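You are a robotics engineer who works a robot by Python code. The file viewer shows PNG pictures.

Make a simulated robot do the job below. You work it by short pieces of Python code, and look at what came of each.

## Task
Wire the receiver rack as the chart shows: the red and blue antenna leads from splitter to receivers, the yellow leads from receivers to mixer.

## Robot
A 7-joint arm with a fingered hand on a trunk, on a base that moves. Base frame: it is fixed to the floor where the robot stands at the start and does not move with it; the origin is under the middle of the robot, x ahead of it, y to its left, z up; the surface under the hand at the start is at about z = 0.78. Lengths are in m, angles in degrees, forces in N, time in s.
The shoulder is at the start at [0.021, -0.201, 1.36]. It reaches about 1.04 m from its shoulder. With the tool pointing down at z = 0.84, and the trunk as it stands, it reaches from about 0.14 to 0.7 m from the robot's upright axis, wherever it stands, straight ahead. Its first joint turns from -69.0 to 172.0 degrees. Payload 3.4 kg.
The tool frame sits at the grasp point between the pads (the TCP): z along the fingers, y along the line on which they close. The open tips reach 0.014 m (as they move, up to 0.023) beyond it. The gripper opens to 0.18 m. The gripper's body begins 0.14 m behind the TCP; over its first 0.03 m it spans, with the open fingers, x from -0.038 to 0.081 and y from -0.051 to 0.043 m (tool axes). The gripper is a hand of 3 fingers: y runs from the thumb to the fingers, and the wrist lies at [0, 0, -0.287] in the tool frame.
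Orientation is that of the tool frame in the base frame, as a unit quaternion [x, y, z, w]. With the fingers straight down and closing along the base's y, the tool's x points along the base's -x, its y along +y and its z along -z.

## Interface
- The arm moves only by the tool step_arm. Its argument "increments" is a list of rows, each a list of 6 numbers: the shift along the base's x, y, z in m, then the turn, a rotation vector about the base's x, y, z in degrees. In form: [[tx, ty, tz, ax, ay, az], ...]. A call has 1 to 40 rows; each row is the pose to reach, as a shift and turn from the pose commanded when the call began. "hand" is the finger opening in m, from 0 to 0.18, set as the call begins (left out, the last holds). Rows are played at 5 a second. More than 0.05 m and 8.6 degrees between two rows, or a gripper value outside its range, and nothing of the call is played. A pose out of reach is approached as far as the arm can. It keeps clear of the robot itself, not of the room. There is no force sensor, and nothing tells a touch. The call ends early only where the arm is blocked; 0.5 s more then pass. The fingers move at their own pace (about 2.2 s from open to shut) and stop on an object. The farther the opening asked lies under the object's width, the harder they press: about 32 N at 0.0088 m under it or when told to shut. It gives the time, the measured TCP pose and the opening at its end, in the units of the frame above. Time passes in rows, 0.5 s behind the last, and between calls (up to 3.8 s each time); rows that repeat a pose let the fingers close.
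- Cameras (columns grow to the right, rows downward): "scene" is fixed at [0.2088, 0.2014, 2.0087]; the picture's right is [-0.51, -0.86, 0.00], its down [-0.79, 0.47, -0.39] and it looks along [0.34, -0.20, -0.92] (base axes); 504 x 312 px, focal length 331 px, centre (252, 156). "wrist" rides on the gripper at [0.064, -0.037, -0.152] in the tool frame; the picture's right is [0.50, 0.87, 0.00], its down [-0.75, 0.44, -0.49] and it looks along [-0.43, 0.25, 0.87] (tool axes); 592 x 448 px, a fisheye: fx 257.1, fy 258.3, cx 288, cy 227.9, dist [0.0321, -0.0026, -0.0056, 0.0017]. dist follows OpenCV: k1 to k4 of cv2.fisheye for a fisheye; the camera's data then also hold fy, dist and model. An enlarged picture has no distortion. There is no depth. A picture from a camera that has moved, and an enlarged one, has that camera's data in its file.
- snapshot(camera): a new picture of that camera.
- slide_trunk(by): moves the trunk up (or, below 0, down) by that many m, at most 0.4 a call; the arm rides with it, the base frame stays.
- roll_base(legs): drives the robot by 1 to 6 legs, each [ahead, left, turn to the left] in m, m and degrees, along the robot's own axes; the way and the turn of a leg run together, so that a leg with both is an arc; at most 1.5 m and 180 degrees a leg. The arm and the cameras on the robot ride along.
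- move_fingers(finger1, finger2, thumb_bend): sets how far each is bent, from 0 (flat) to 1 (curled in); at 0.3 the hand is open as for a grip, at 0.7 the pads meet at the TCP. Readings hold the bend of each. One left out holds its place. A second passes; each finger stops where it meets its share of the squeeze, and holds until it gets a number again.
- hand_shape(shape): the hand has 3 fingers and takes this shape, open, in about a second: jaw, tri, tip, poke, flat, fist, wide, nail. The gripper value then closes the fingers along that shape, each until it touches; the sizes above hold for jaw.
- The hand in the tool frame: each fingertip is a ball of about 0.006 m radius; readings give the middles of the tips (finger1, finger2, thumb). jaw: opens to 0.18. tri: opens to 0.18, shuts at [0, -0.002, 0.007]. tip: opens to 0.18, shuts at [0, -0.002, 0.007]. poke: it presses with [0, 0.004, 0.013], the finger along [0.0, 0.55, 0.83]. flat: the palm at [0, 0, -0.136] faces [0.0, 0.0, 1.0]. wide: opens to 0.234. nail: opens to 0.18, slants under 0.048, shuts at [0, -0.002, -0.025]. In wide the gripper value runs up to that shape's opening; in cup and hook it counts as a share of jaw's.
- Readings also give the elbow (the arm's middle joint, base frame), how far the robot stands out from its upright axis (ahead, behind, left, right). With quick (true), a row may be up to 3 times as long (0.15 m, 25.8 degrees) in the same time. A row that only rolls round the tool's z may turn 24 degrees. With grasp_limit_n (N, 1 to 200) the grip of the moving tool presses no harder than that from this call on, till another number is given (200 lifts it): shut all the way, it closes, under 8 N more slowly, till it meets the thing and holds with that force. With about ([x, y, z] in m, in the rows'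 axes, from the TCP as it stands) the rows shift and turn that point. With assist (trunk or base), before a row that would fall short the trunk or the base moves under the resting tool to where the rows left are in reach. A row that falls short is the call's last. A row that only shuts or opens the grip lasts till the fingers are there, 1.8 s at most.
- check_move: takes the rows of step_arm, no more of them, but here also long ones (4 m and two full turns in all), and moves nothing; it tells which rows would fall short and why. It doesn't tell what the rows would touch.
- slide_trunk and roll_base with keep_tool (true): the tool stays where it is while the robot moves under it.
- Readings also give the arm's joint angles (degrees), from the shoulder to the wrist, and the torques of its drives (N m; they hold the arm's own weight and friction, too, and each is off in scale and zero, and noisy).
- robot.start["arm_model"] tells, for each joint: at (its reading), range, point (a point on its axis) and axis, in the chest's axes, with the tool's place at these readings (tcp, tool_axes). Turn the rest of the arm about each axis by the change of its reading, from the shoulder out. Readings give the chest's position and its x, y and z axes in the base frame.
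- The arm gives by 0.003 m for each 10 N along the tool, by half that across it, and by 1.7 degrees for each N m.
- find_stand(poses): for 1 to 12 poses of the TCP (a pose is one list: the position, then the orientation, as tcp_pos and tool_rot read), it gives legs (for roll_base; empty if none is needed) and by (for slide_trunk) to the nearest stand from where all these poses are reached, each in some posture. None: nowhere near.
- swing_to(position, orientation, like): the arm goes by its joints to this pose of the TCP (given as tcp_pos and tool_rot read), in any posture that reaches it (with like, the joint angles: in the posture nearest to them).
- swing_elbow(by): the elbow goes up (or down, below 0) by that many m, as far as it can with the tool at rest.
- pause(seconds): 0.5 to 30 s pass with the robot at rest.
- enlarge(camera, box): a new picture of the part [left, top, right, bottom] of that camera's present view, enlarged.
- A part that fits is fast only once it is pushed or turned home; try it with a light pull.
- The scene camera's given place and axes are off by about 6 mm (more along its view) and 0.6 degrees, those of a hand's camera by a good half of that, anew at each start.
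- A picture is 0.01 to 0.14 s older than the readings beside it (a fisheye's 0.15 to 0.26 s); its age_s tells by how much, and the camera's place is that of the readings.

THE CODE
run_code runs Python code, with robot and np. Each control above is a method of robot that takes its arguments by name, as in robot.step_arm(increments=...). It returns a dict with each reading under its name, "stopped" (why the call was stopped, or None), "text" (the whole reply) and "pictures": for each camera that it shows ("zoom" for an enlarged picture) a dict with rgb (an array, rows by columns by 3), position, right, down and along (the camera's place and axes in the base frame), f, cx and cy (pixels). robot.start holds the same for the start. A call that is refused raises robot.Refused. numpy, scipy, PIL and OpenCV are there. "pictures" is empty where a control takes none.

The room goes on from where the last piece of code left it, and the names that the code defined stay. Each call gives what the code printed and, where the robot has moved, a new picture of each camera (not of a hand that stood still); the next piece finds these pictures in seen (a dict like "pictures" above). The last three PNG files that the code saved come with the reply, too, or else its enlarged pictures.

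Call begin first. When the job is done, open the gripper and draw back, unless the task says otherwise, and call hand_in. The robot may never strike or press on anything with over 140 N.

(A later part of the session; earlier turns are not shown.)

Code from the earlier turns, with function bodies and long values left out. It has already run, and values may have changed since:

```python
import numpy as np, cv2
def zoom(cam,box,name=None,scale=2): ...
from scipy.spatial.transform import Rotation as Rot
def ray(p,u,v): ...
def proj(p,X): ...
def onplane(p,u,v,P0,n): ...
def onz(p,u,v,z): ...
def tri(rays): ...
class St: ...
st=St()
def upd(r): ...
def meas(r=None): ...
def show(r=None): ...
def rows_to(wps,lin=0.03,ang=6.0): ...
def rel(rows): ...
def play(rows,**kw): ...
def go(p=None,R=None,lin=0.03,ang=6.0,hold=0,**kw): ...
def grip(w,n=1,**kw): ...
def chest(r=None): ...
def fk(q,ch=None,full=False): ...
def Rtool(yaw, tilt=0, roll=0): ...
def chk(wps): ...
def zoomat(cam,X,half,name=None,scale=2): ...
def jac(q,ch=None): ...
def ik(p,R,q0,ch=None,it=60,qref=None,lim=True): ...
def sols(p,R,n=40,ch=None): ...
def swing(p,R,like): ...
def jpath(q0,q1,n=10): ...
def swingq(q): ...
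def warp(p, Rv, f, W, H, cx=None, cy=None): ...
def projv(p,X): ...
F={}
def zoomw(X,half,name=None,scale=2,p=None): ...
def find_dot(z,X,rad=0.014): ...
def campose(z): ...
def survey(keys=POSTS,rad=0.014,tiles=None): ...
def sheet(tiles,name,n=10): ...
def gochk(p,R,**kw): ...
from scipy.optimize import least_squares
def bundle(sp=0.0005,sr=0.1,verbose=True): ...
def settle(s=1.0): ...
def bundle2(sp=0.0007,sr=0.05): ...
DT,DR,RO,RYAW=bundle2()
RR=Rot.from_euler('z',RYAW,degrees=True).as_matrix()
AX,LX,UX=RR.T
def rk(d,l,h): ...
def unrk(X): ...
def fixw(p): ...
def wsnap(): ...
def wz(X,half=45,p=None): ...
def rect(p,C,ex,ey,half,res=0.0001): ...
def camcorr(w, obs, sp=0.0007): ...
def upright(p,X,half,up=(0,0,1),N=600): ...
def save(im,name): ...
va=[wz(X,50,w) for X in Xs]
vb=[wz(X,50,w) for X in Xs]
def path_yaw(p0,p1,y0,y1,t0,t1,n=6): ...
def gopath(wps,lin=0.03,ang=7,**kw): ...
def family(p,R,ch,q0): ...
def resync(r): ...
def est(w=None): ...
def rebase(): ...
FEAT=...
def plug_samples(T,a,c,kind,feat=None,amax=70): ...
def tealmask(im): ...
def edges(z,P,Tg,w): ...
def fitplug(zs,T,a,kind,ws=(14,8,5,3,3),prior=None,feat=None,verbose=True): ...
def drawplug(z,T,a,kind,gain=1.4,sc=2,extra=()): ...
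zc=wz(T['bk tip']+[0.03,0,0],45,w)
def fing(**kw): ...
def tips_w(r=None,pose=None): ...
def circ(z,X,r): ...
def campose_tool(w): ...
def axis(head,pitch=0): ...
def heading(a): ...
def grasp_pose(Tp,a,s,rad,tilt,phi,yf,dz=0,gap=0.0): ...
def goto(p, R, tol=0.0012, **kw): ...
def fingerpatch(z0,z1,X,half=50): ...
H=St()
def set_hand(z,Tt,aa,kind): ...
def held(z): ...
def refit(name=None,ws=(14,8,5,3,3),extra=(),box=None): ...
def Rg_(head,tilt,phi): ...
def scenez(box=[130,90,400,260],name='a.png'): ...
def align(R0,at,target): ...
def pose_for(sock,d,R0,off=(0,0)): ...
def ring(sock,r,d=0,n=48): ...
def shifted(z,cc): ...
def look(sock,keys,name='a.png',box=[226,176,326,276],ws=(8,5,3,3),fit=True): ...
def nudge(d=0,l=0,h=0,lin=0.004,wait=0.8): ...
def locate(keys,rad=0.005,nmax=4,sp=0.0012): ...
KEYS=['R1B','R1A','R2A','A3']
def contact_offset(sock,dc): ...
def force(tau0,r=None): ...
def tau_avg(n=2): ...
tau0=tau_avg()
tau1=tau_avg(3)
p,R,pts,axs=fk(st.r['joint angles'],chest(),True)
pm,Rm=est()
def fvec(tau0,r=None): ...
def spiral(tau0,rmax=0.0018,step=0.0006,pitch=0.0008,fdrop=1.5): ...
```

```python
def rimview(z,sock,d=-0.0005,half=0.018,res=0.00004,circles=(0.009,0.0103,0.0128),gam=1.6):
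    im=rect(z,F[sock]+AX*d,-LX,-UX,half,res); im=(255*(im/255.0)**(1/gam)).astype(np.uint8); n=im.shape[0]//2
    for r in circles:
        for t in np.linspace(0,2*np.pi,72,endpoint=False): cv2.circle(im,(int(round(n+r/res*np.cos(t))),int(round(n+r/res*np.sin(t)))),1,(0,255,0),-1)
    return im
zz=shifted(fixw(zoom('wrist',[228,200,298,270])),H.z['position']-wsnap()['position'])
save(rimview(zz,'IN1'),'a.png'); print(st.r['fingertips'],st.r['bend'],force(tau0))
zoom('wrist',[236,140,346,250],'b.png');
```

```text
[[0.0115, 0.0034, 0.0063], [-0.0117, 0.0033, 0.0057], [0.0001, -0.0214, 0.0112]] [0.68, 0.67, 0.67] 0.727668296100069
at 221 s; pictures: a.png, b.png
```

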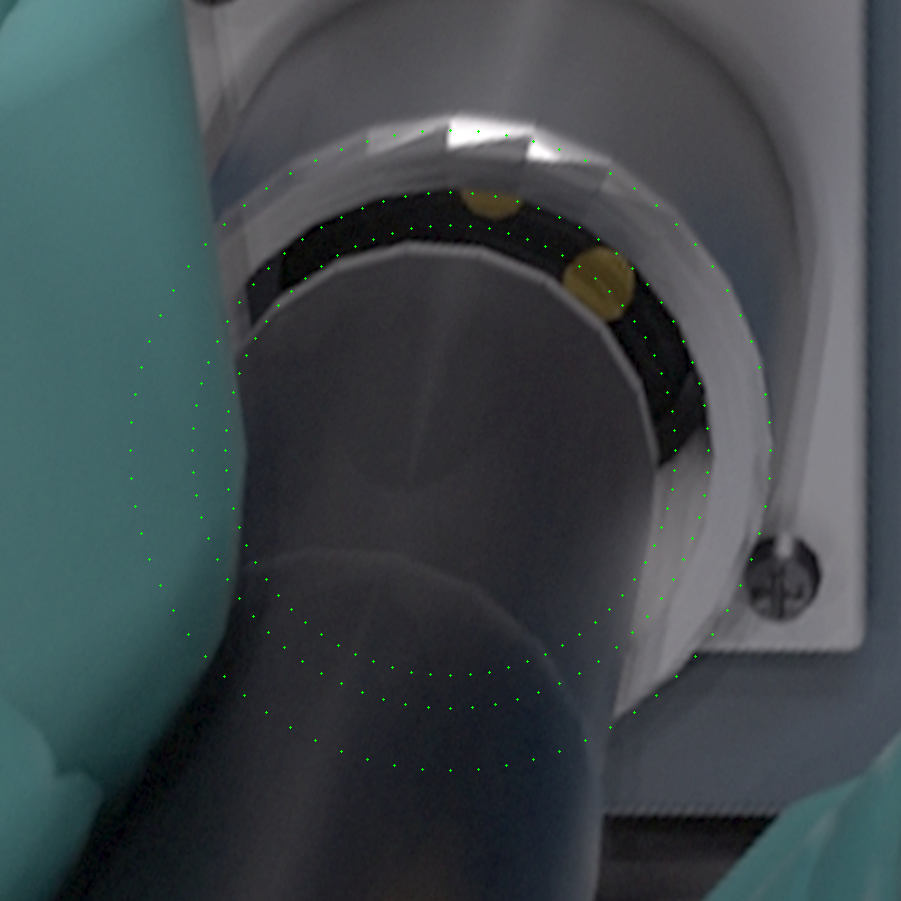

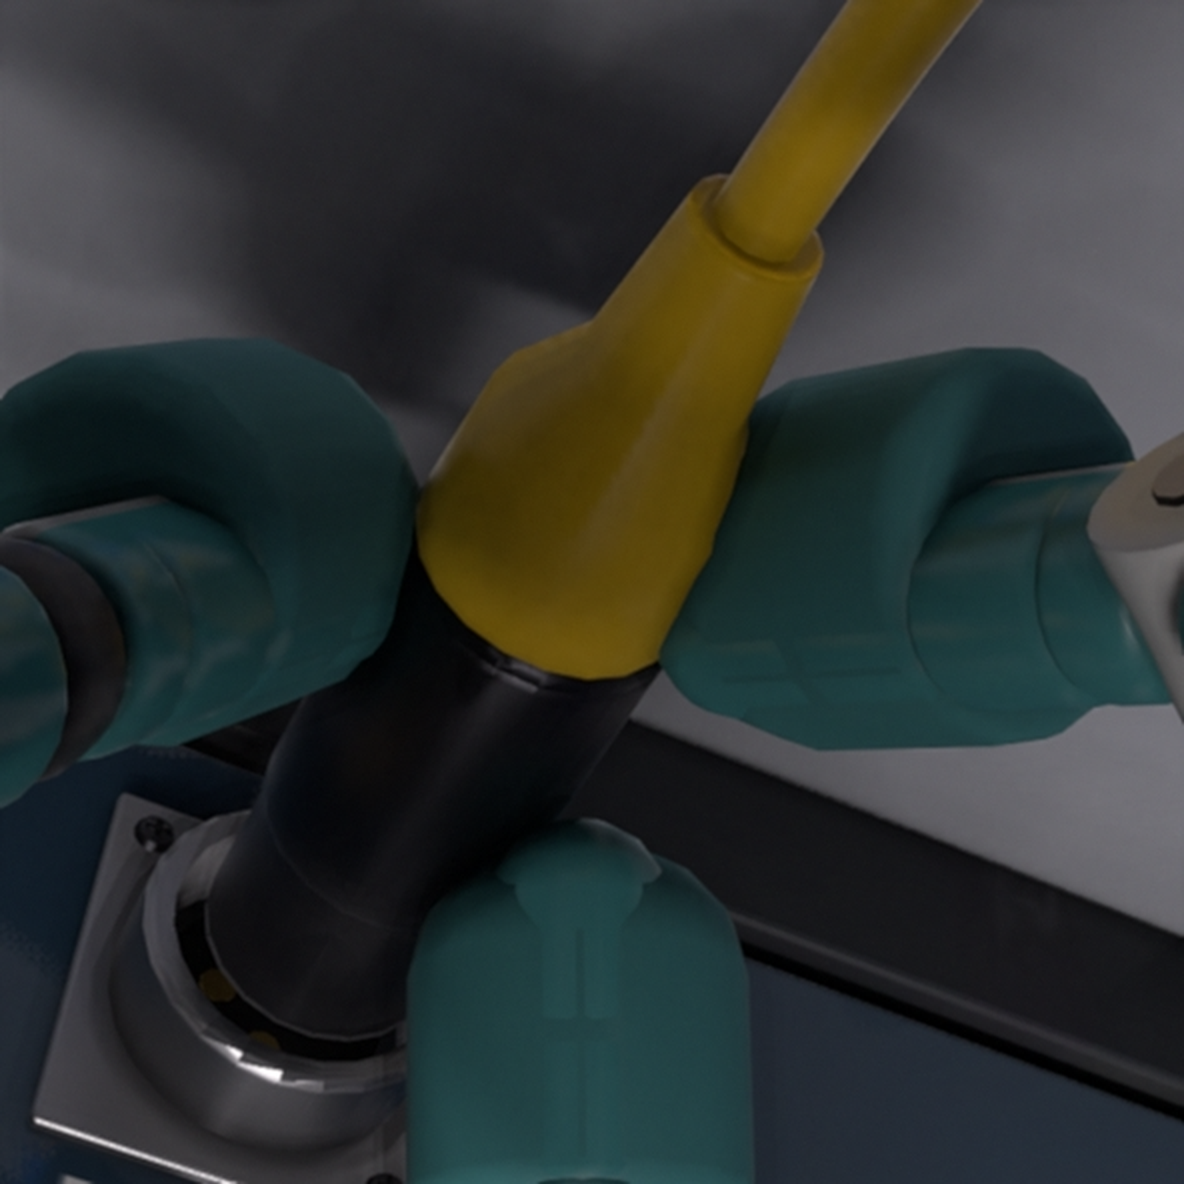

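```python
zcontact=shifted(fixw(zoom('wrist',[236,140,346,250])),H.z['position']-wsnap()['position'])
nudge(-0.006)
def plug_samples(T,a,c,kind,feat=None,amax=70):
    v=c-T; e=v-a*(v@a); D=np.linalg.norm(e); e/=D; n=np.cross(a,e); P=[];Tg=[];ID=[]
    for j,f in enumerate(feat or FEAT[kind]):
        if f[0]=='line':
            m=f[5] if len(f)>5 else max(3,int((f[2]-f[1])/1.0)); s=np.linspace(f[1],f[2],m)/1000; r=np.linspace(f[3],f[4],m)/1000
            k=(f[4]-f[3])/(f[2]-f[1]); sc=-(v@a)
            cf=np.clip((r+k*(sc-s))/D,-0.95,0.95)
            for sg in (1,-1):
                rad=np.outer(cf,e)+sg*np.outer(np.sqrt(1-cf**2),n)
                P.append(T-np.outer(s,a)+rad*r[:,None]); Tg.append((a-k*rad)*sg); ID+=[j]*m
        else:
            ph=np.radians(np.linspace(-amax,amax,17) if len(f)<4 else f[3]); r=f[2]/1000
            P.append(T-a*f[1]/1000+r*(np.outer(np.cos(ph),e)+np.outer(np.sin(ph),n))); Tg.append(-np.outer(np.sin(ph),e)+np.outer(np.cos(ph),n)); ID+=[j]*len(ph)
    return np.vstack(P),np.vstack(Tg),np.array(ID)
def featX(d):
    return [('line',1.5,13,d[0],d[0]),('line',17,41,d[1],d[1]),('line',44.5,53,d[2],d[3]),('arc',0.3,d[0]-0.1),('arc',d[4],d[5]),('line',61,70.5,d[6],d[7]),('arc',d[8],d[7]-0.15,np.linspace(-60,60,7))]
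def calib(zs,T0,a0,featf,d0,kind,sp=0.0007):
    d=np.array(d0,float); n=len(zs); x=np.r_[np.zeros(5),np.zeros(3*n),d]
    b1=np.cross([0,0,1],a0); b1/=np.linalg.norm(b1); b2=np.cross(a0,b1)
    def un(x):
        aa=a0+(b1*x[3]+b2*x[4])/30; return T0+x[:3]/1000,aa/np.linalg.norm(aa),x[5:5+3*n].reshape(-1,3)/1000,x[5+3*n:]
    for w in (14,10,6,4,3,3):
        T,a,C,d=un(x); obs=[edges(z,*plug_samples(T-c,a,z['position'],kind,featf(d))[:2],w) for z,c in zip(zs,C)]
        def res(x):
            T,a,C,d=un(x); k=max(0.5,w/5)
            r=np.concatenate([((projv(z,plug_samples(T-c,a,z['position'],kind,featf(d))[0])-E)*nn).sum(1)*wt for z,c,(E,nn,wt) in zip(zs,C,obs)])
            r=np.sign(r)*k*np.sqrt(np.log1p((r/k)**2))
            return np.r_[r,C.ravel()/sp*0.8,(d-d0)*0.5]
        s=least_squares(res,x); x=s.x
    T,a,C,d=un(x); print('T',T,'head',heading(a),'pitch',np.degrees(a[2]),'\ncam',C*1000,'\ndims',d,'sd',np.sqrt(np.diag(np.linalg.inv(s.jac.T@s.jac)))[5+3*n:].round(2)); return T,a,C,d
zsX=[va[1],vb[1],zc]
Tq,aq,Cq,dX=calib(zsX,np.array([0.3924,0.0055,0.7895]),axis(179.7),featX,[9,9.6,9.3,8.95,42.8,9.4,5.25,4.15,71.8],'X')
FEAT['X']=featX(dX)
save(np.hstack([drawplug(z,Tq-c,aq,'X',sc=1) for z,c in zip(zsX,Cq)]),'a.png')
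Tt,aa=fitplug([zcontact],F['IN1']+RR@[-0.001,0.0007,-0.0006],AX,'X',ws=(20,14,10,6,4,3,3)); print((unrk(Tt)-unrk(F['IN1']))*1000)
save(drawplug(zcontact,Tt,aa,'X',gain=1.8),'b.png')
```

```text
T [0.392  0.0055 0.7886] head 179.80887256241786 pitch -0.27133425494483865 
cam [[-0.2003  0.2579 -0.9516]
 [-0.6113  0.4803 -0.1753]
 [ 0.8116 -0.7382  1.1269]] 
dims [ 9.0362  9.6309  9.397   8.9785 43.2759  9.1683  5.3805  4.3373 72.0665] sd [0.05 0.04 0.06 0.06 0.19 0.07 0.06 0.06 0.31]
fit tip [0.7183 0.0069 0.8251] head -6.3 pitch -0.2 n 90 med 0.25 sd [0.32 0.05 0.24 0.03 0.09]
[-1.5634  0.4443  0.4398]
at 223 s; pictures: scene, wrist, a.png, b.png
```

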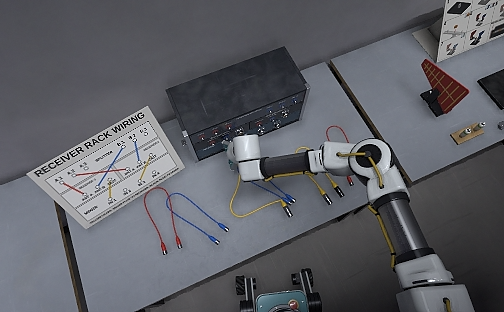

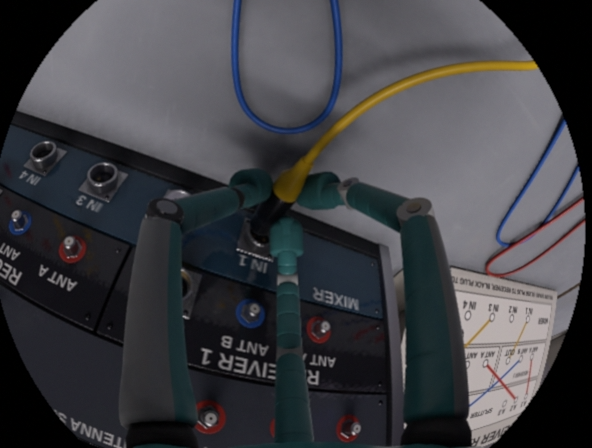

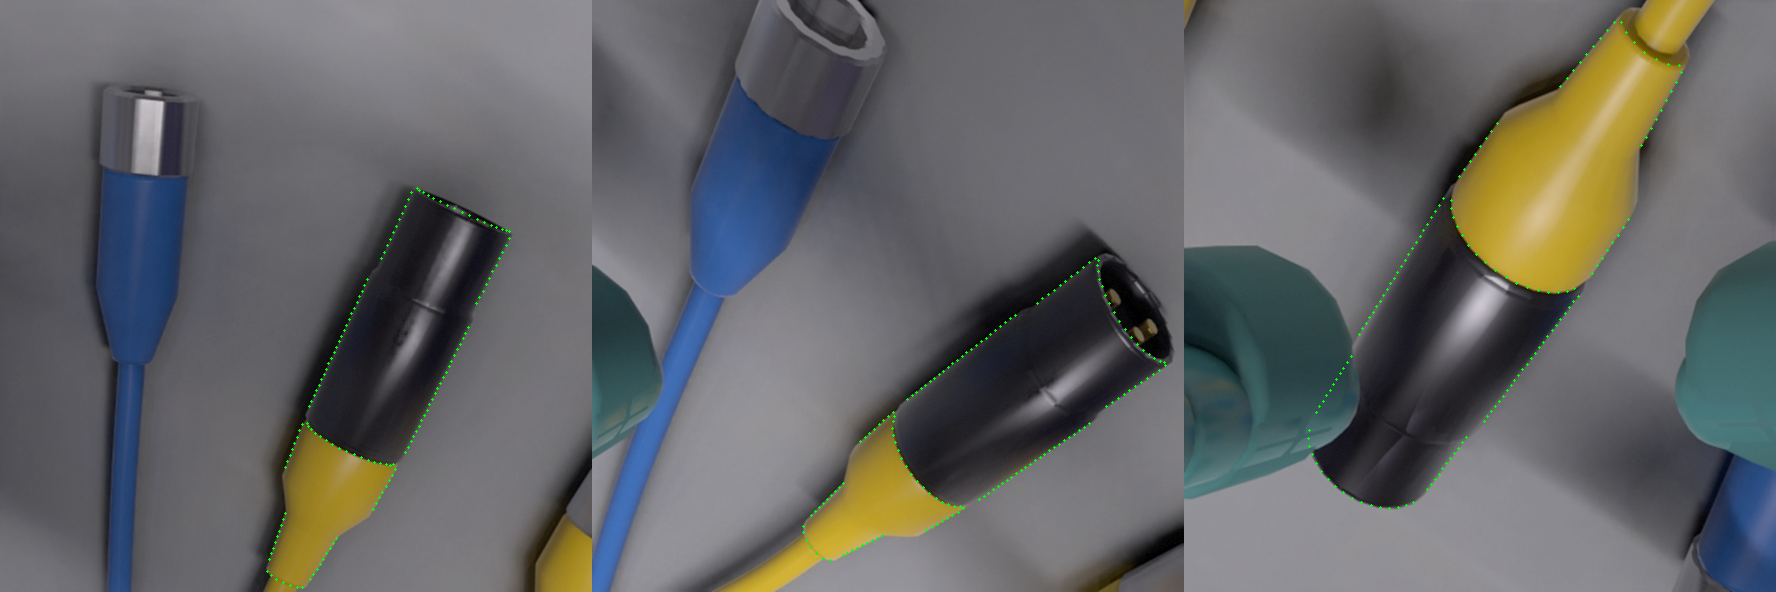

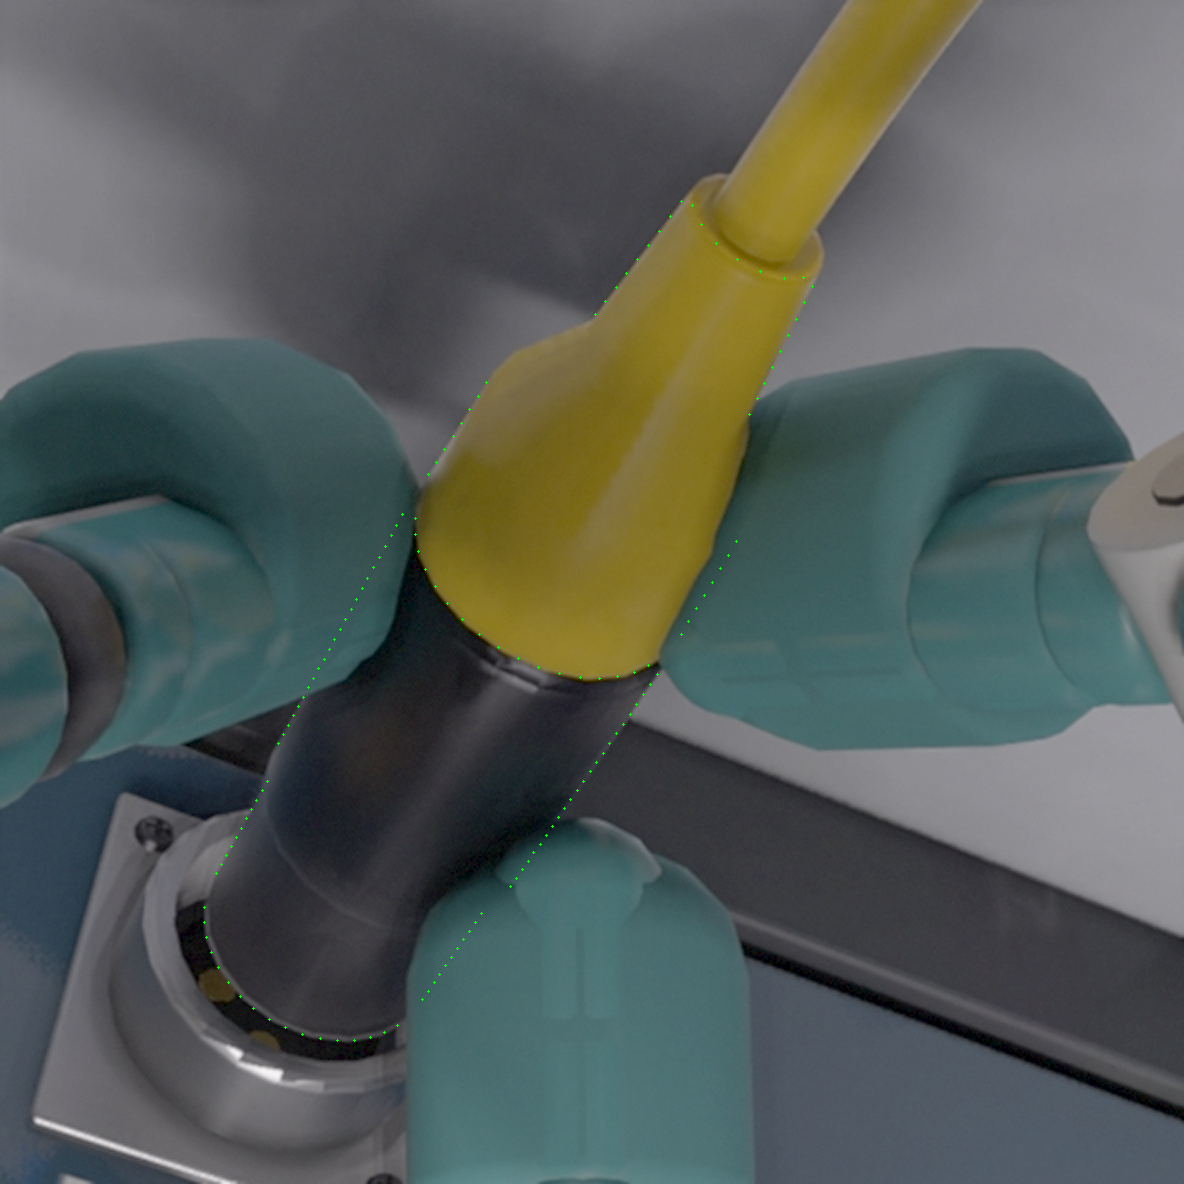

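```python
set_hand(zcontact,Tt,aa,'X'); BOXH=[232,144,342,254]
for i in range(2):
    print(st.r['fingertips'],st.r['bend'],st.r['finger_gap'])
    z,Tt,aa=refit('a.png' if i else 'b.png',ws=(30,20,14,10,6,4,3,3),box=BOXH); settle(2)
```

```text
[[0.011, 0.0027, 0.0057], [-0.0131, 0.0027, 0.0059], [0.0002, -0.0219, 0.0117]] [0.68, 0.67, 0.67] 0.0124
fit tip [0.7125 0.0024 0.8243] head -9.8 pitch -1.0 n 87 med 0.25 sd [0.31 0.05 0.23 0.04 0.09]
  in tool: tip [-33.1 -10.   26.9] axis [-0.928 -0.002  0.373] moved [-0.8 -3.2  0.7] turned 3.6
[[0.011, 0.0027, 0.0057], [-0.0131, 0.0027, 0.0059], [0.0002, -0.0219, 0.0117]] [0.68, 0.67, 0.67] 0.0124
fit tip [0.7125 0.0025 0.8243] head -9.8 pitch -1.0 n 87 med 0.23 sd [0.31 0.05 0.22 0.04 0.09]
  in tool: tip [-33.1 -10.   26.9] axis [-0.928 -0.003  0.374] moved [-0. -0. -0.] turned 0.0
at 227 s; pictures: scene, wrist, b.png, a.png
```

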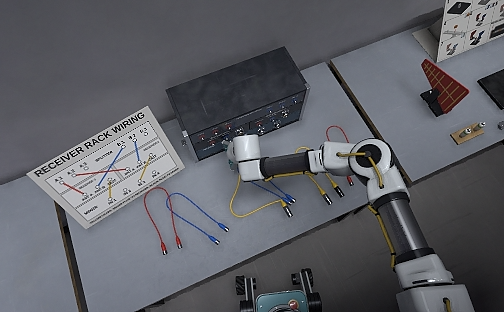

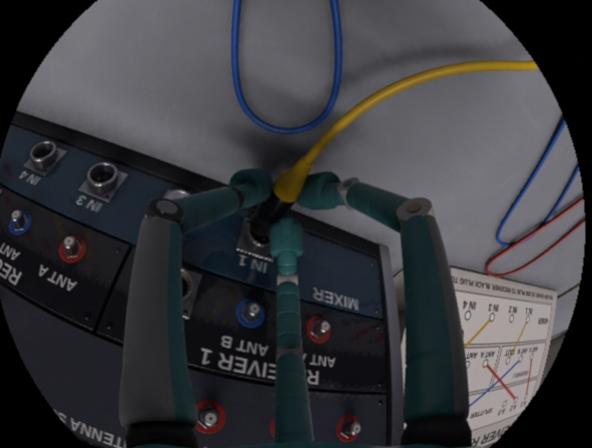

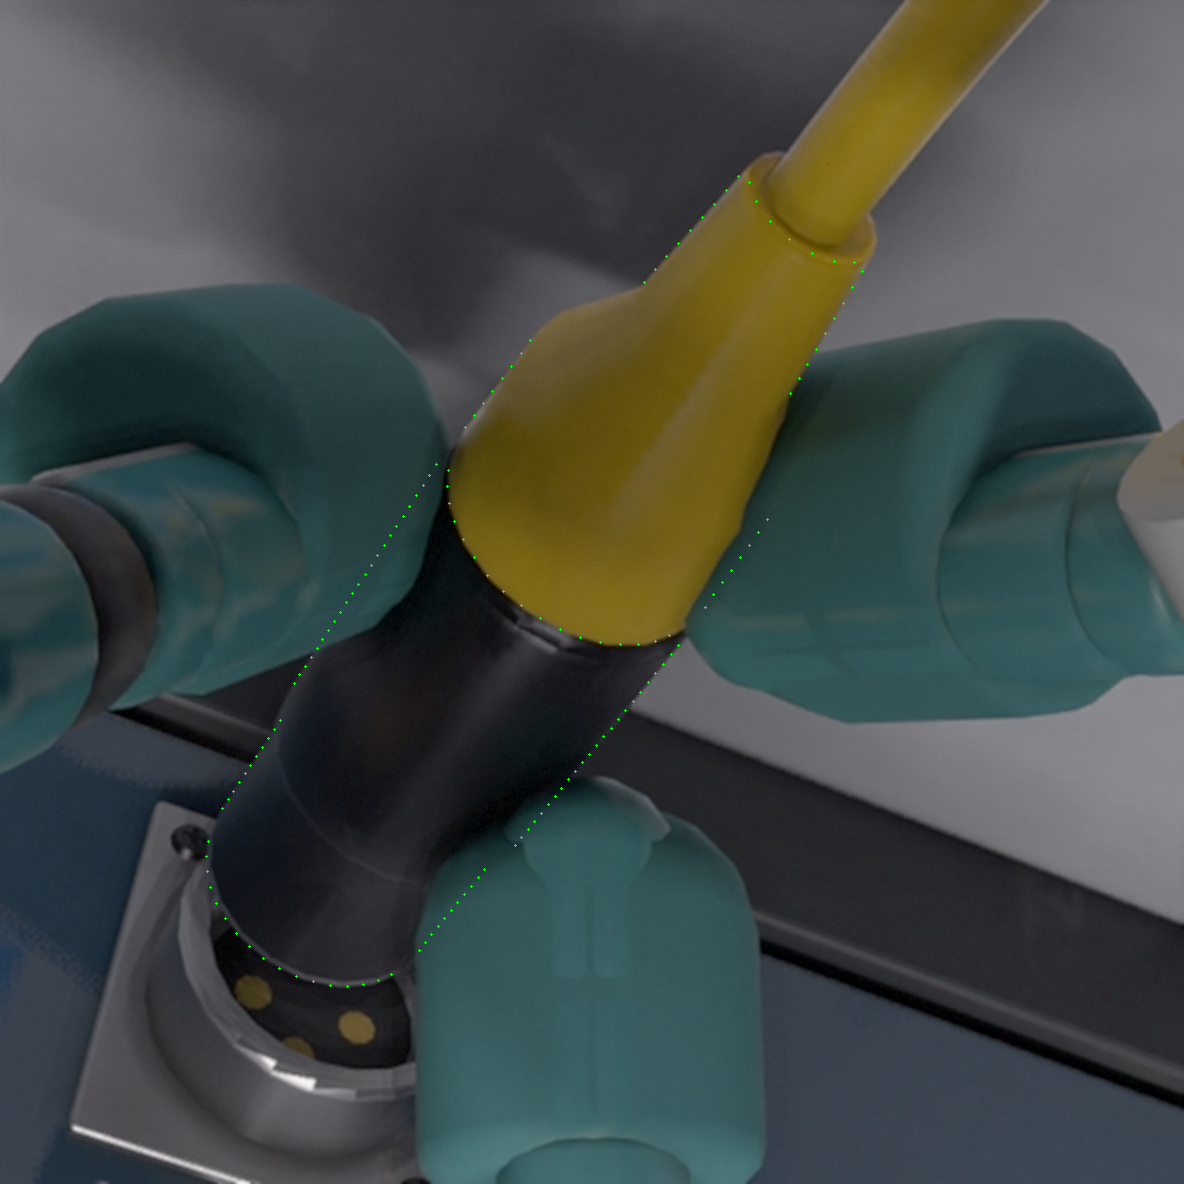

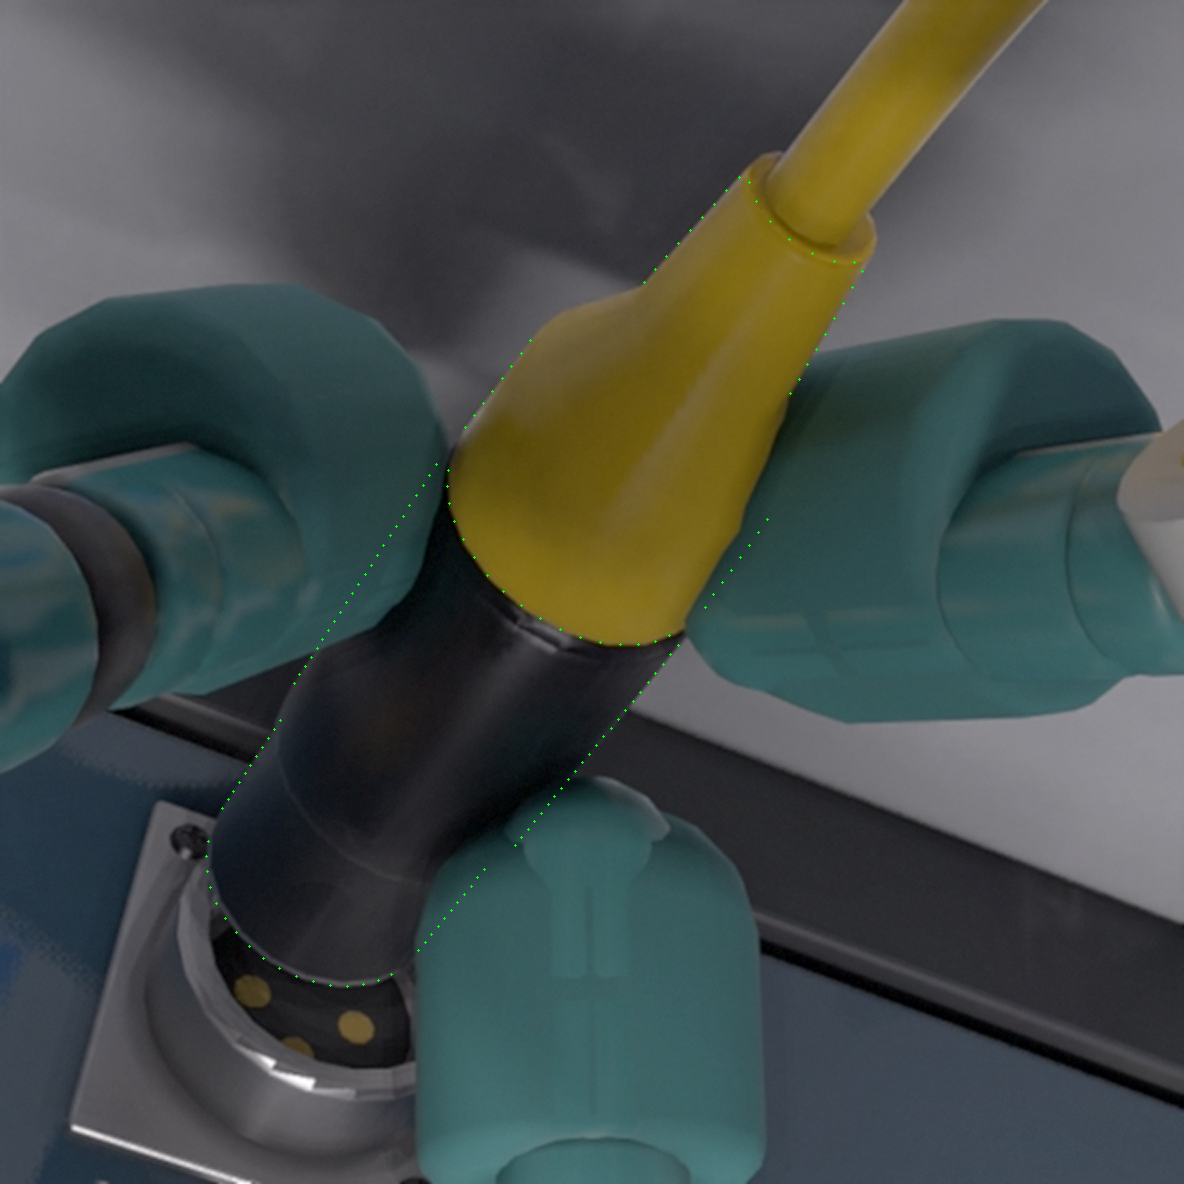

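```python
def reaim(sock,d,off=(0,0),rot=True):
    # use last look(): move so that the tip is at (d,off) and axis along AX
    z=H.z; Tt,aa=held(z); pt,Rt=campose_tool(z)
    dR=align(Rot.identity(),aa,AX) if rot else Rot.identity()
    target=F[sock]+AX*d+LX*off[0]+UX*off[1]
    pnew=target-dR.apply(Tt-pt)
    go(st.p+(pnew-pt),dR*st.R,lin=0.004,ang=2); settle(0.8)
WS=(14,10,6,4,3,3)
e=look('IN1',KEYS,None,box=BOXH,ws=WS); reaim('IN1',-0.005,(0,0.0005))
e=look('IN1',KEYS,None,box=BOXH,ws=WS); reaim('IN1',-0.0035,(0,0.0005),rot=False)
e=look('IN1',KEYS,None,box=BOXH,ws=WS); tau0=tau_avg()
for i in range(4):
    nudge(0.0015,0,0,lin=0.002); print(i,'F %.1f'%force(tau0),fvec(tau0).round(1))
    e=look('IN1',KEYS,'a.png',box=BOXH,ws=WS)
    if force(tau0)>4: break
save(rimview(H.z,'IN1'),'b.png')
```

```text
cam corr (d,l,h) [ 0.35  0.38 -0.32] {'R1B': 0.05, 'R1A': 0.06, 'R2A': 0.08, 'A3': 0.08}
  tip-sock (d,l,h) [-6.4  -4.14 -0.68] yaw -3.2 pitch -1.0 | in-hand shift [-0.02  0.    0.01] turn 0.0
  cam corr (d,l,h) [ 0.84 -0.16  0.33] {'R1B': 0.01, 'R1A': 0.1, 'R2A': 0.11, 'A3': 0.05}
  tip-sock (d,l,h) [-4.93  0.09  0.69] yaw -0.2 pitch -0.2 | in-hand shift [ 0.02 -0.06 -0.05] turn 0.1
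  cam corr (d,l,h) [1.03 0.55 1.18] {'R1B': 0.09, 'R1A': 0.18, 'R2A': 0.22, 'A3': 0.03}
  tip-sock (d,l,h) [-3.89 -0.01  0.54] yaw -0.1 pitch -0.2 | in-hand shift [-0.09 -0.02  0.08] turn 0.0
0 F 0.2 [-0.1  0.1  0.3]
  cam corr (d,l,h) [0.54 0.77 1.86] {'R1B': 0.01, 'R1A': 0.05, 'R2A': 0.02, 'A3': 0.08}
  tip-sock (d,l,h) [-2.76 -0.05  0.4 ] yaw -0.2 pitch -0.4 | in-hand shift [ 0.01 -0.01 -0.01] turn 0.0
1 F 0.8 [0.5 0.2 0.3]
  cam corr (d,l,h) [ 1.27 -0.66  1.23] {'R1B': 0.02, 'R1A': 0.05, 'R2A': 0.06, 'A3': 0.05}
  tip-sock (d,l,h) [-1.65 -0.36  1.27] yaw -0.3 pitch -0.1 | in-hand shift [-0.28 -0.13  0.27] turn 0.2
2 F 2.6 [ 2.9 -0.1 -0.5]
  cam corr (d,l,h) [ 1.34 -0.57  1.26] {'R1B': 0.03, 'R1A': 0.03, 'R2A': 0.04, 'A3': 0.05}
  tip-sock (d,l,h) [-1.38 -0.28  1.09] yaw -0.1 pitch 0.1 | in-hand shift [-0.08  0.19 -0.03] turn 0.4
3 F 5.7 [ 7.8 -0.1 -2.7]
  cam corr (d,l,h) [0.66 0.35 1.75] {'R1B': 0.03, 'R1A': 0.18, 'R2A': 0.27, 'A3': 0.14}
  tip-sock (d,l,h) [-1.22 -0.07  1.04] yaw -0.1 pitch 0.3 | in-hand shift [-0.44 -0.03  0.15] turn 0.3
at 236 s; pictures: scene, wrist, a.png, b.png
```

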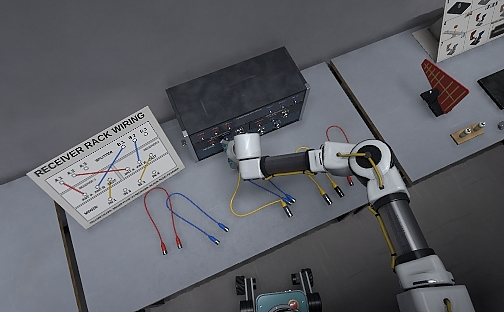

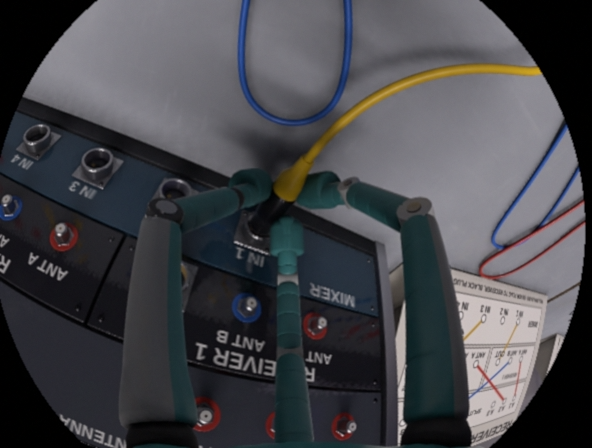

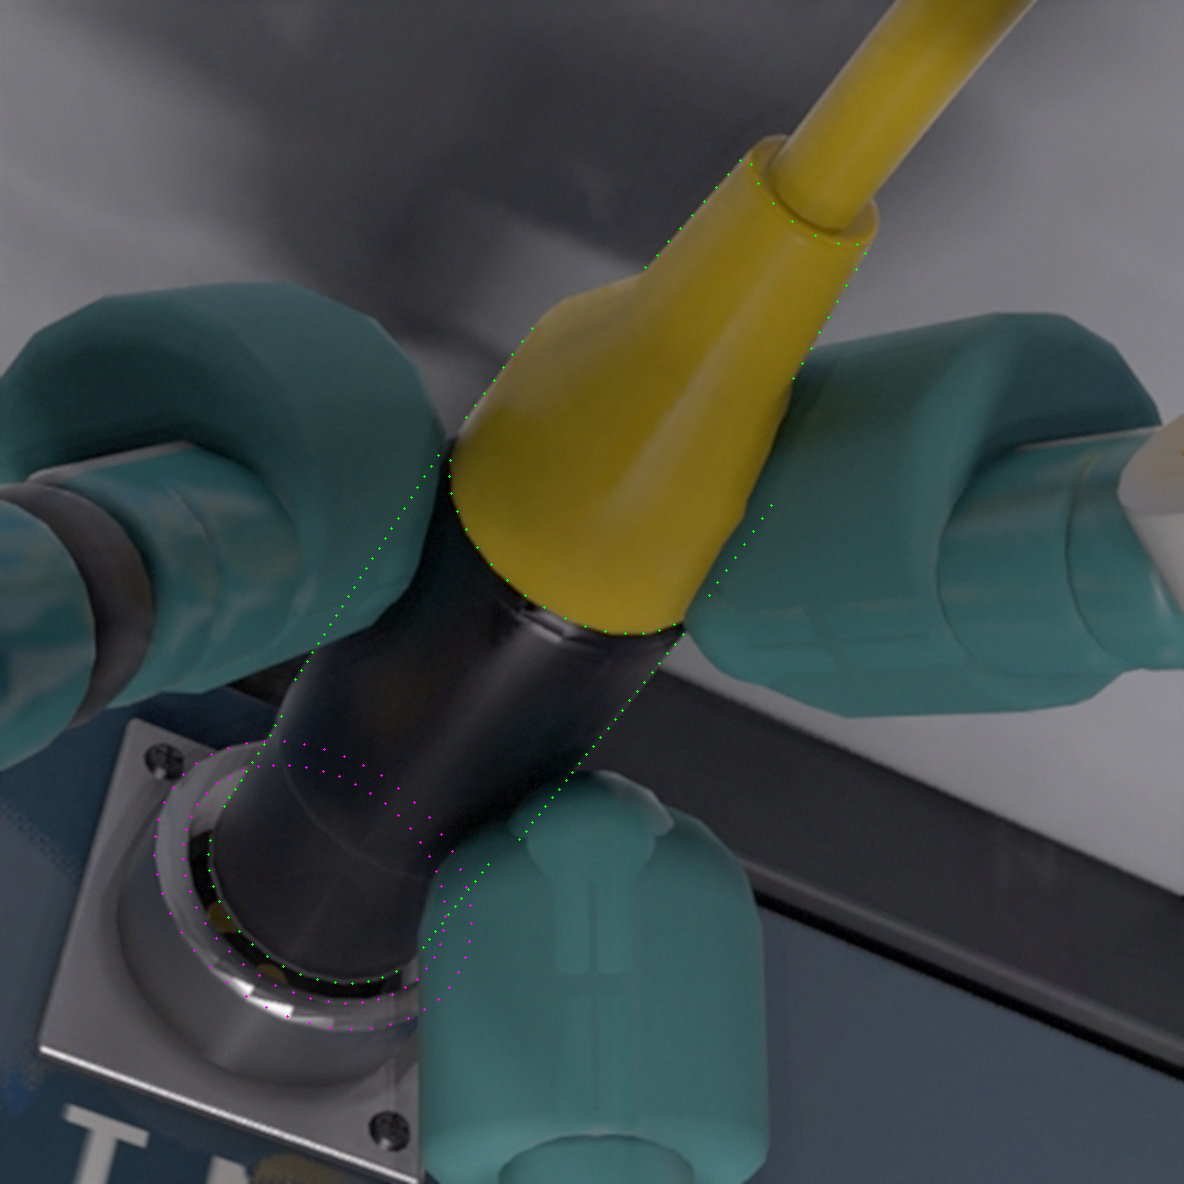

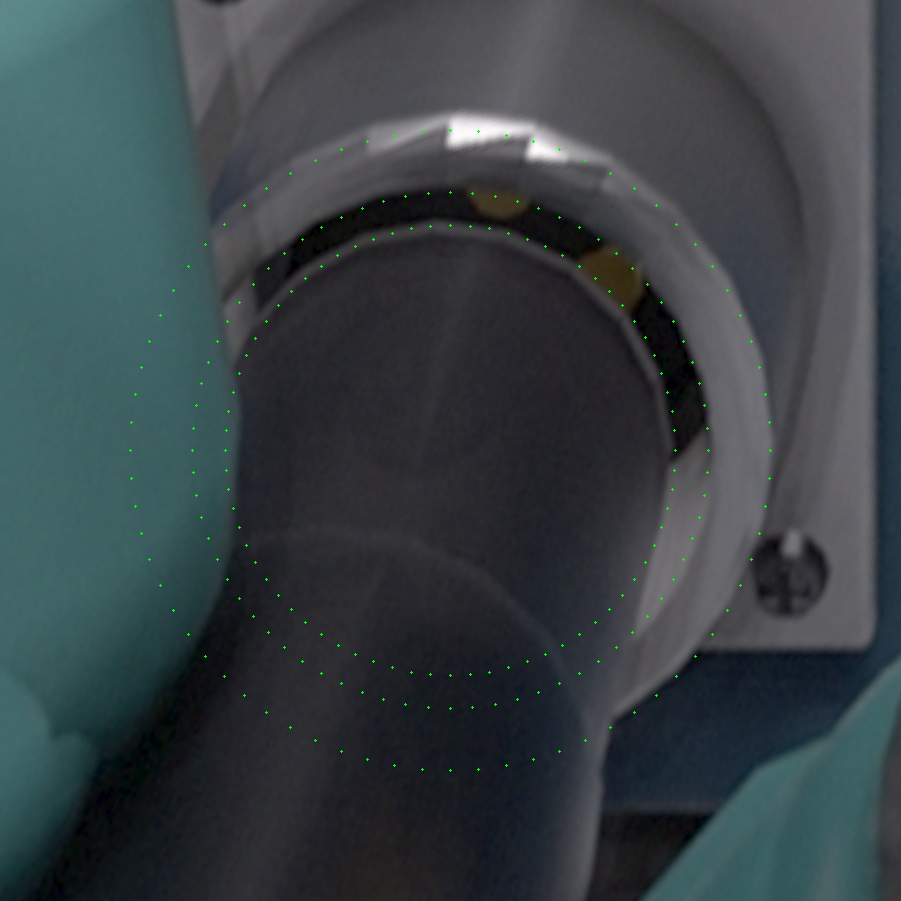

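```python
for i in range(5):
    nudge(0.0015,0,0,lin=0.002); f=force(tau0); print(i,'F %.1f'%f,fvec(tau0).round(1),st.r['finger_gap'])
    T0=H.Tt.copy(); e=look('IN1',KEYS,'a.png',box=BOXH,ws=(20,)+WS)
    if f>17 or np.linalg.norm(H.Tt-T0)>0.002 or e[0]>0.001: break
```

```text
0 F 7.8 [10.6 -0.2 -3.6] 0.0127
  cam corr (d,l,h) [0.72 0.34 1.73] {'R1B': 0.03, 'R1A': 0.18, 'R2A': 0.26, 'A3': 0.14}
  tip-sock (d,l,h) [-1.27 -0.08  1.03] yaw -0.0 pitch 0.3 | in-hand shift [-0.41 -0.05  0.15] turn 0.1
1 F 9.3 [12.1  0.6 -4.1] 0.0131
  cam corr (d,l,h) [1.12 0.1  1.1 ] {'R1B': 0.02, 'R1A': 0.07, 'R2A': 0.07, 'A3': 0.02}
  tip-sock (d,l,h) [-1.47 -0.21  0.97] yaw -0.0 pitch 0.2 | in-hand shift [-0.22 -0.22  0.09] turn 0.1
2 F 11.9 [17.3  0.5 -7.3] 0.0132
  cam corr (d,l,h) [ 0.76 -0.13 -0.09] {'R1B': 0.08, 'R1A': 0.1, 'R2A': 0.17, 'A3': 0.08}
  tip-sock (d,l,h) [-0.66 -0.38  2.3 ] yaw -0.7 pitch 2.6 | in-hand shift [ 0.2  -0.36  1.48] turn 2.5
3 F 13.0 [18.   0.6 -7. ] 0.0132
  cam corr (d,l,h) [ 0.79 -0.08 -0.  ] {'R1B': 0.05, 'R1A': 0.11, 'R2A': 0.17, 'A3': 0.07}
  tip-sock (d,l,h) [-0.53 -0.29  2.21] yaw -0.7 pitch 2.7 | in-hand shift [-0.3  -0.01 -0.03] turn 0.2
4 F 13.5 [18.5  0.3 -6.9] 0.0132
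  cam corr (d,l,h) [ 0.86 -0.94  0.14] {'R1B': 0.03, 'R1A': 0.14, 'R2A': 0.16, 'A3': 0.05}
  tip-sock (d,l,h) [-0.51 -0.5   2.15] yaw -0.6 pitch 2.9 | in-hand shift [-0.76 -0.    0.07] turn 0.3
at 243 s; pictures: scene, wrist, a.png
```

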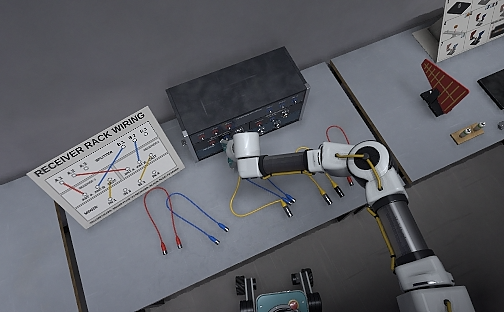

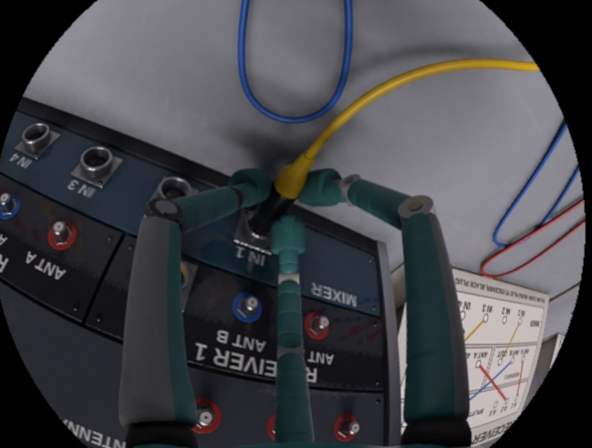

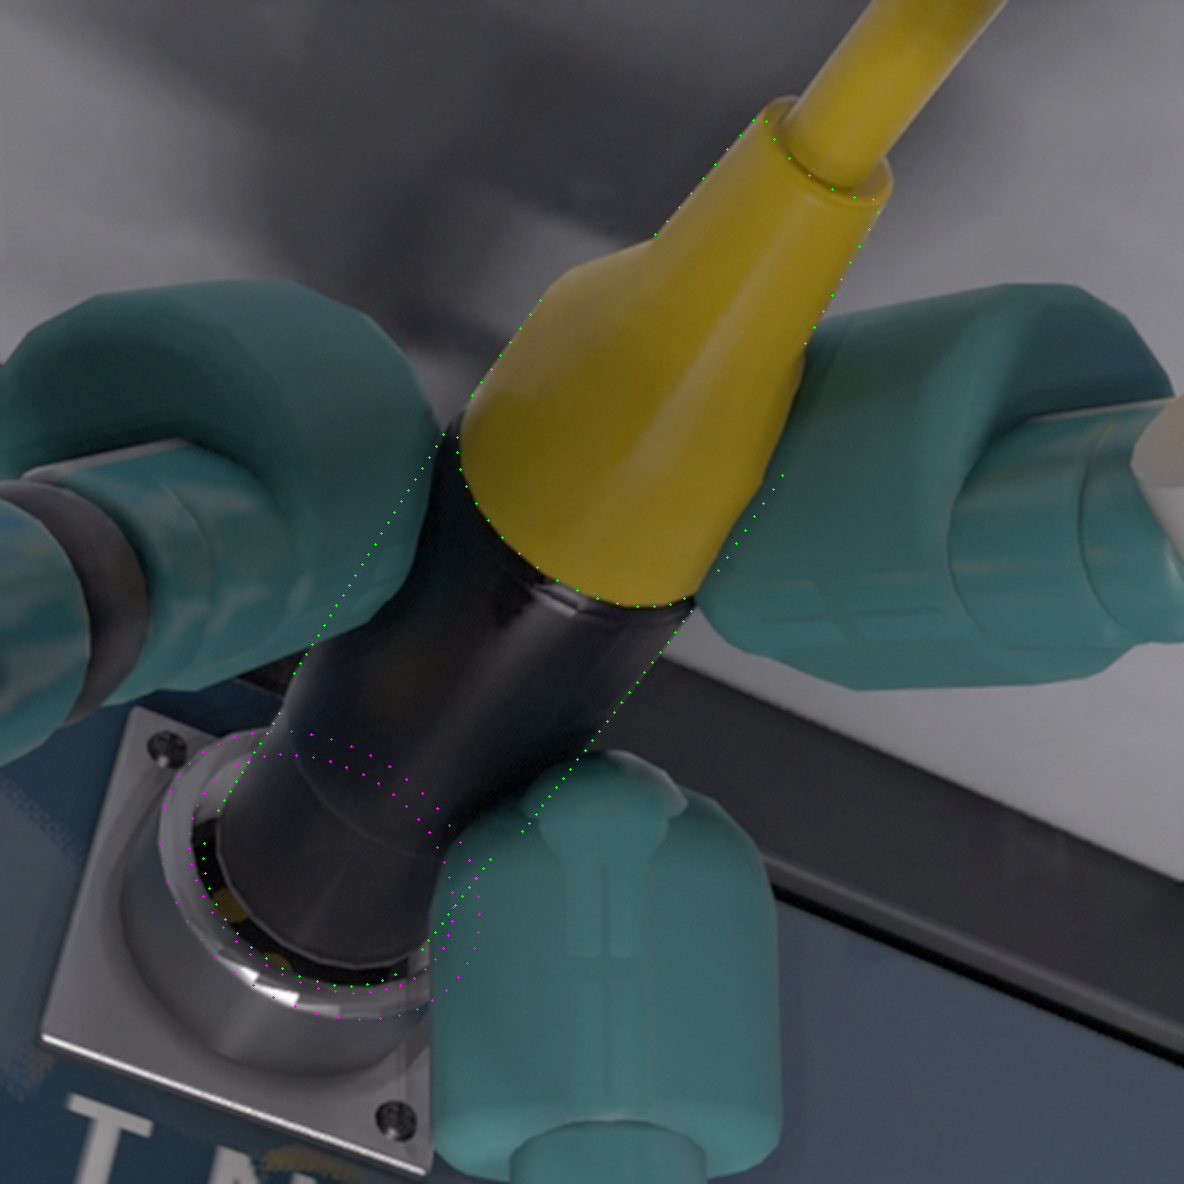

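```python
nudge(-0.008); nudge(-0.007); print(force(tau0))
z=fixw(zoom('wrist',BOXH)); T0,a0=held(z); 
Tt,aa=fitplug([z],T0-a0*0.001,axis(RYAW),'X',ws=(30,20,14,10,6,4,3,3)); set_hand(z,Tt,aa,'X'); print(H.Tt*1000,H.at,st.r['finger_gap'])
e=look('IN1',KEYS,'a.png',box=BOXH,ws=WS)
```

```text
0.0456560159313992
fit tip [0.7125 0.0069 0.8244] head -7.2 pitch 0.4 n 90 med 0.24 sd [0.3  0.06 0.21 0.04 0.08]
[-32.3844 -10.7588  26.0781] [-0.932  -0.011   0.3623] 0.013
  cam corr (d,l,h) [ 0.94 -0.29  1.5 ] {'R1B': 0.03, 'R1A': 0.05, 'R2A': 0.04, 'A3': 0.08}
  tip-sock (d,l,h) [-6.33 -0.52  1.24] yaw -0.6 pitch 0.4 | in-hand shift [ 0.03  0.   -0.02] turn 0.0
at 246 s; pictures: scene, wrist, a.png
```

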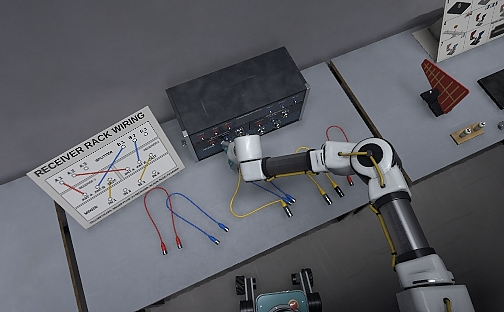

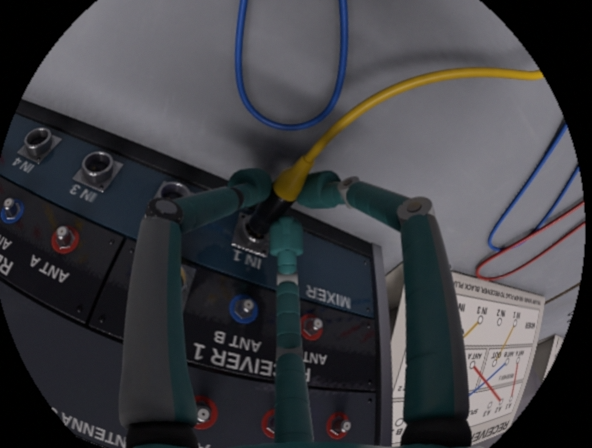

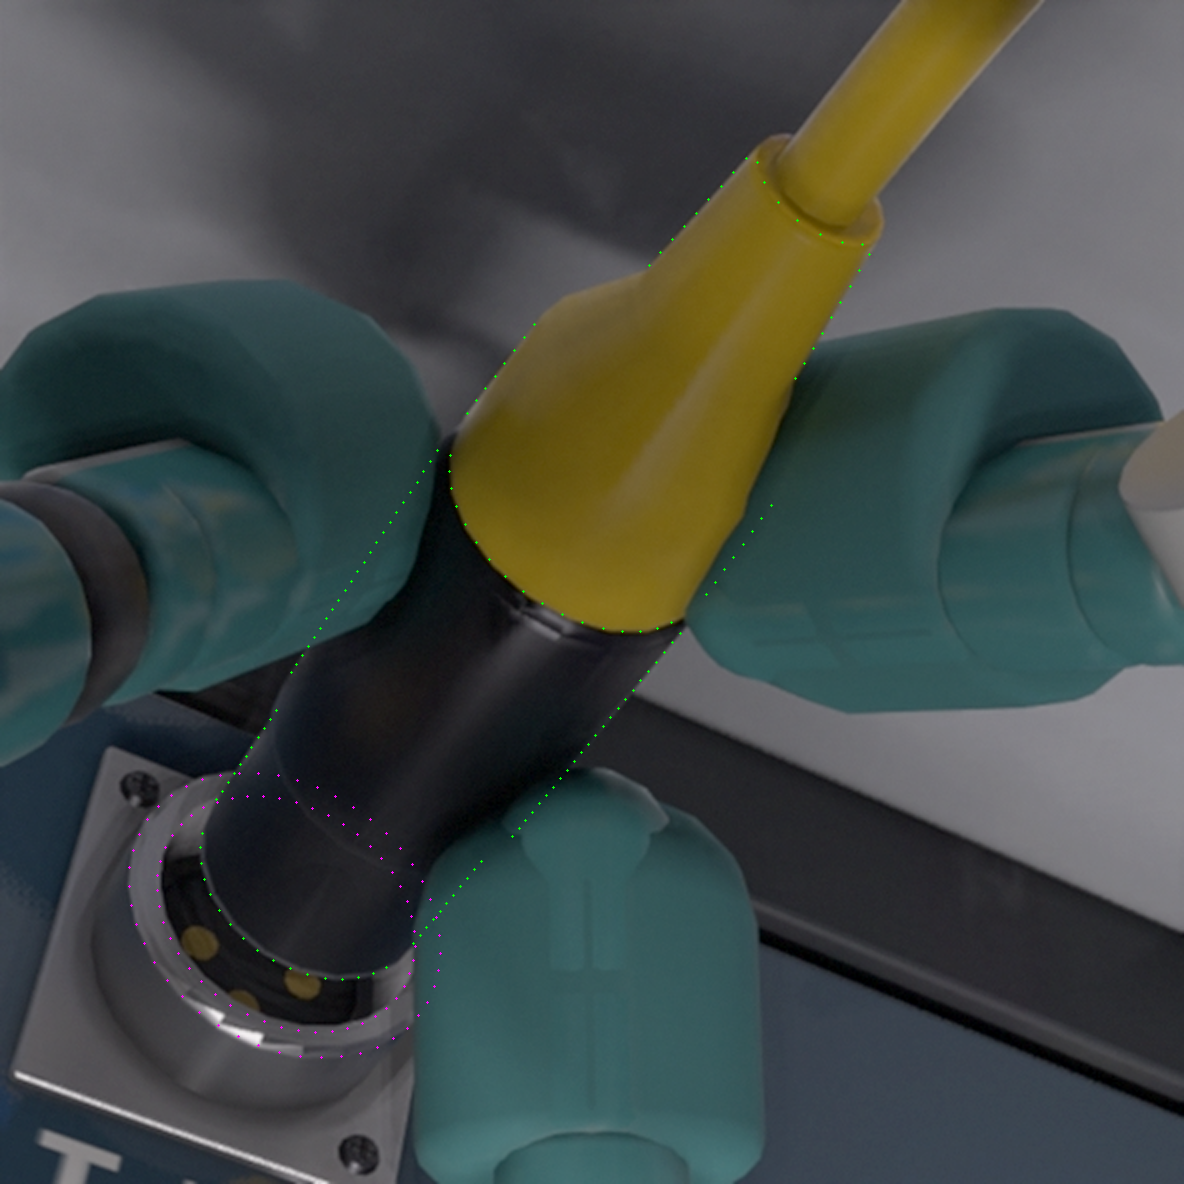

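```python
reaim('IN1',-0.004,(0,0.0)); e=look('IN1',KEYS,None,box=BOXH,ws=WS); pB=st.p-RR@(e-np.array([-0.004,0,0])); tau0=tau_avg()
def tap(l,h,travel=0.005,lookit=False):
    b=pB+LX*l/1000+UX*h/1000
    play([(st.p-AX*0.0025,st.R),(b-AX*0.001,st.R),(b,st.R),(b,st.R),(b+AX*travel/2,st.R),(b+AX*travel,st.R),(b+AX*travel,st.R)]); settle(0.5)
    f=force(tau0); print('tap l %.1f h %.1f: F %.1f'%(l,h,f),fvec(tau0).round(1))
    if lookit: look('IN1',KEYS,None,box=BOXH,fit=False)
    return f
for l,h in [(0,4),(0,2.5),(0,1.7),(0,0.8),(0,0),(0,-0.8),(0,-1.7),(0,-2.5),(0,-4),(-4,0.5),(-2,0.5),(-1,0.5),(1,0.5),(2,0.5),(4,0.5)]:
    f=tap(l,h)
    if f<0.8: break
```

```text
cam corr (d,l,h) [0.73 0.13 0.49] {'R1B': 0.03, 'R1A': 0.08, 'R2A': 0.12, 'A3': 0.1}
  tip-sock (d,l,h) [-4.03 -0.43  0.26] yaw -0.0 pitch 0.1 | in-hand shift [-0.02 -0.06  0.04] turn 0.1
tap l 0.0 h 4.0: F 3.9 [ 5.4 -0.2 -1.9]
tap l 0.0 h 2.5: F 4.9 [ 6.1  0.4 -1.8]
tap l 0.0 h 1.7: F 3.9 [ 5.8 -0.3 -2.3]
tap l 0.0 h 0.8: F 3.8 [ 6.  -0.2 -2.7]
tap l 0.0 h 0.0: F 4.3 [ 6.1  0.1 -2.4]
tap l 0.0 h -0.8: F 4.1 [ 5.5  0.4 -2.1]
tap l 0.0 h -1.7: F 2.9 [ 4.7  0.1 -2.4]
tap l 0.0 h -2.5: F 2.9 [ 3.9  0.6 -1.6]
tap l 0.0 h -4.0: F 4.2 [ 6.1  0.7 -3. ]
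tap l -4.0 h 0.5: F 4.4 [ 6.1  0.1 -2.4]
tap l -2.0 h 0.5: F 3.6 [ 5.6  0.1 -2.7]
tap l -1.0 h 0.5: F 3.5 [ 5.5  0.9 -3.1]
tap l 1.0 h 0.5: F 4.0 [ 5.5  0.5 -2.3]
tap l 2.0 h 0.5: F 3.5 [ 5.9  0.1 -3.2]
tap l 4.0 h 0.5: F 4.1 [ 5.6  0.7 -2.3]
at 279 s; pictures: scene, wrist, 665_zoom.png, 666_zoom.png, 667_zoom.png
```

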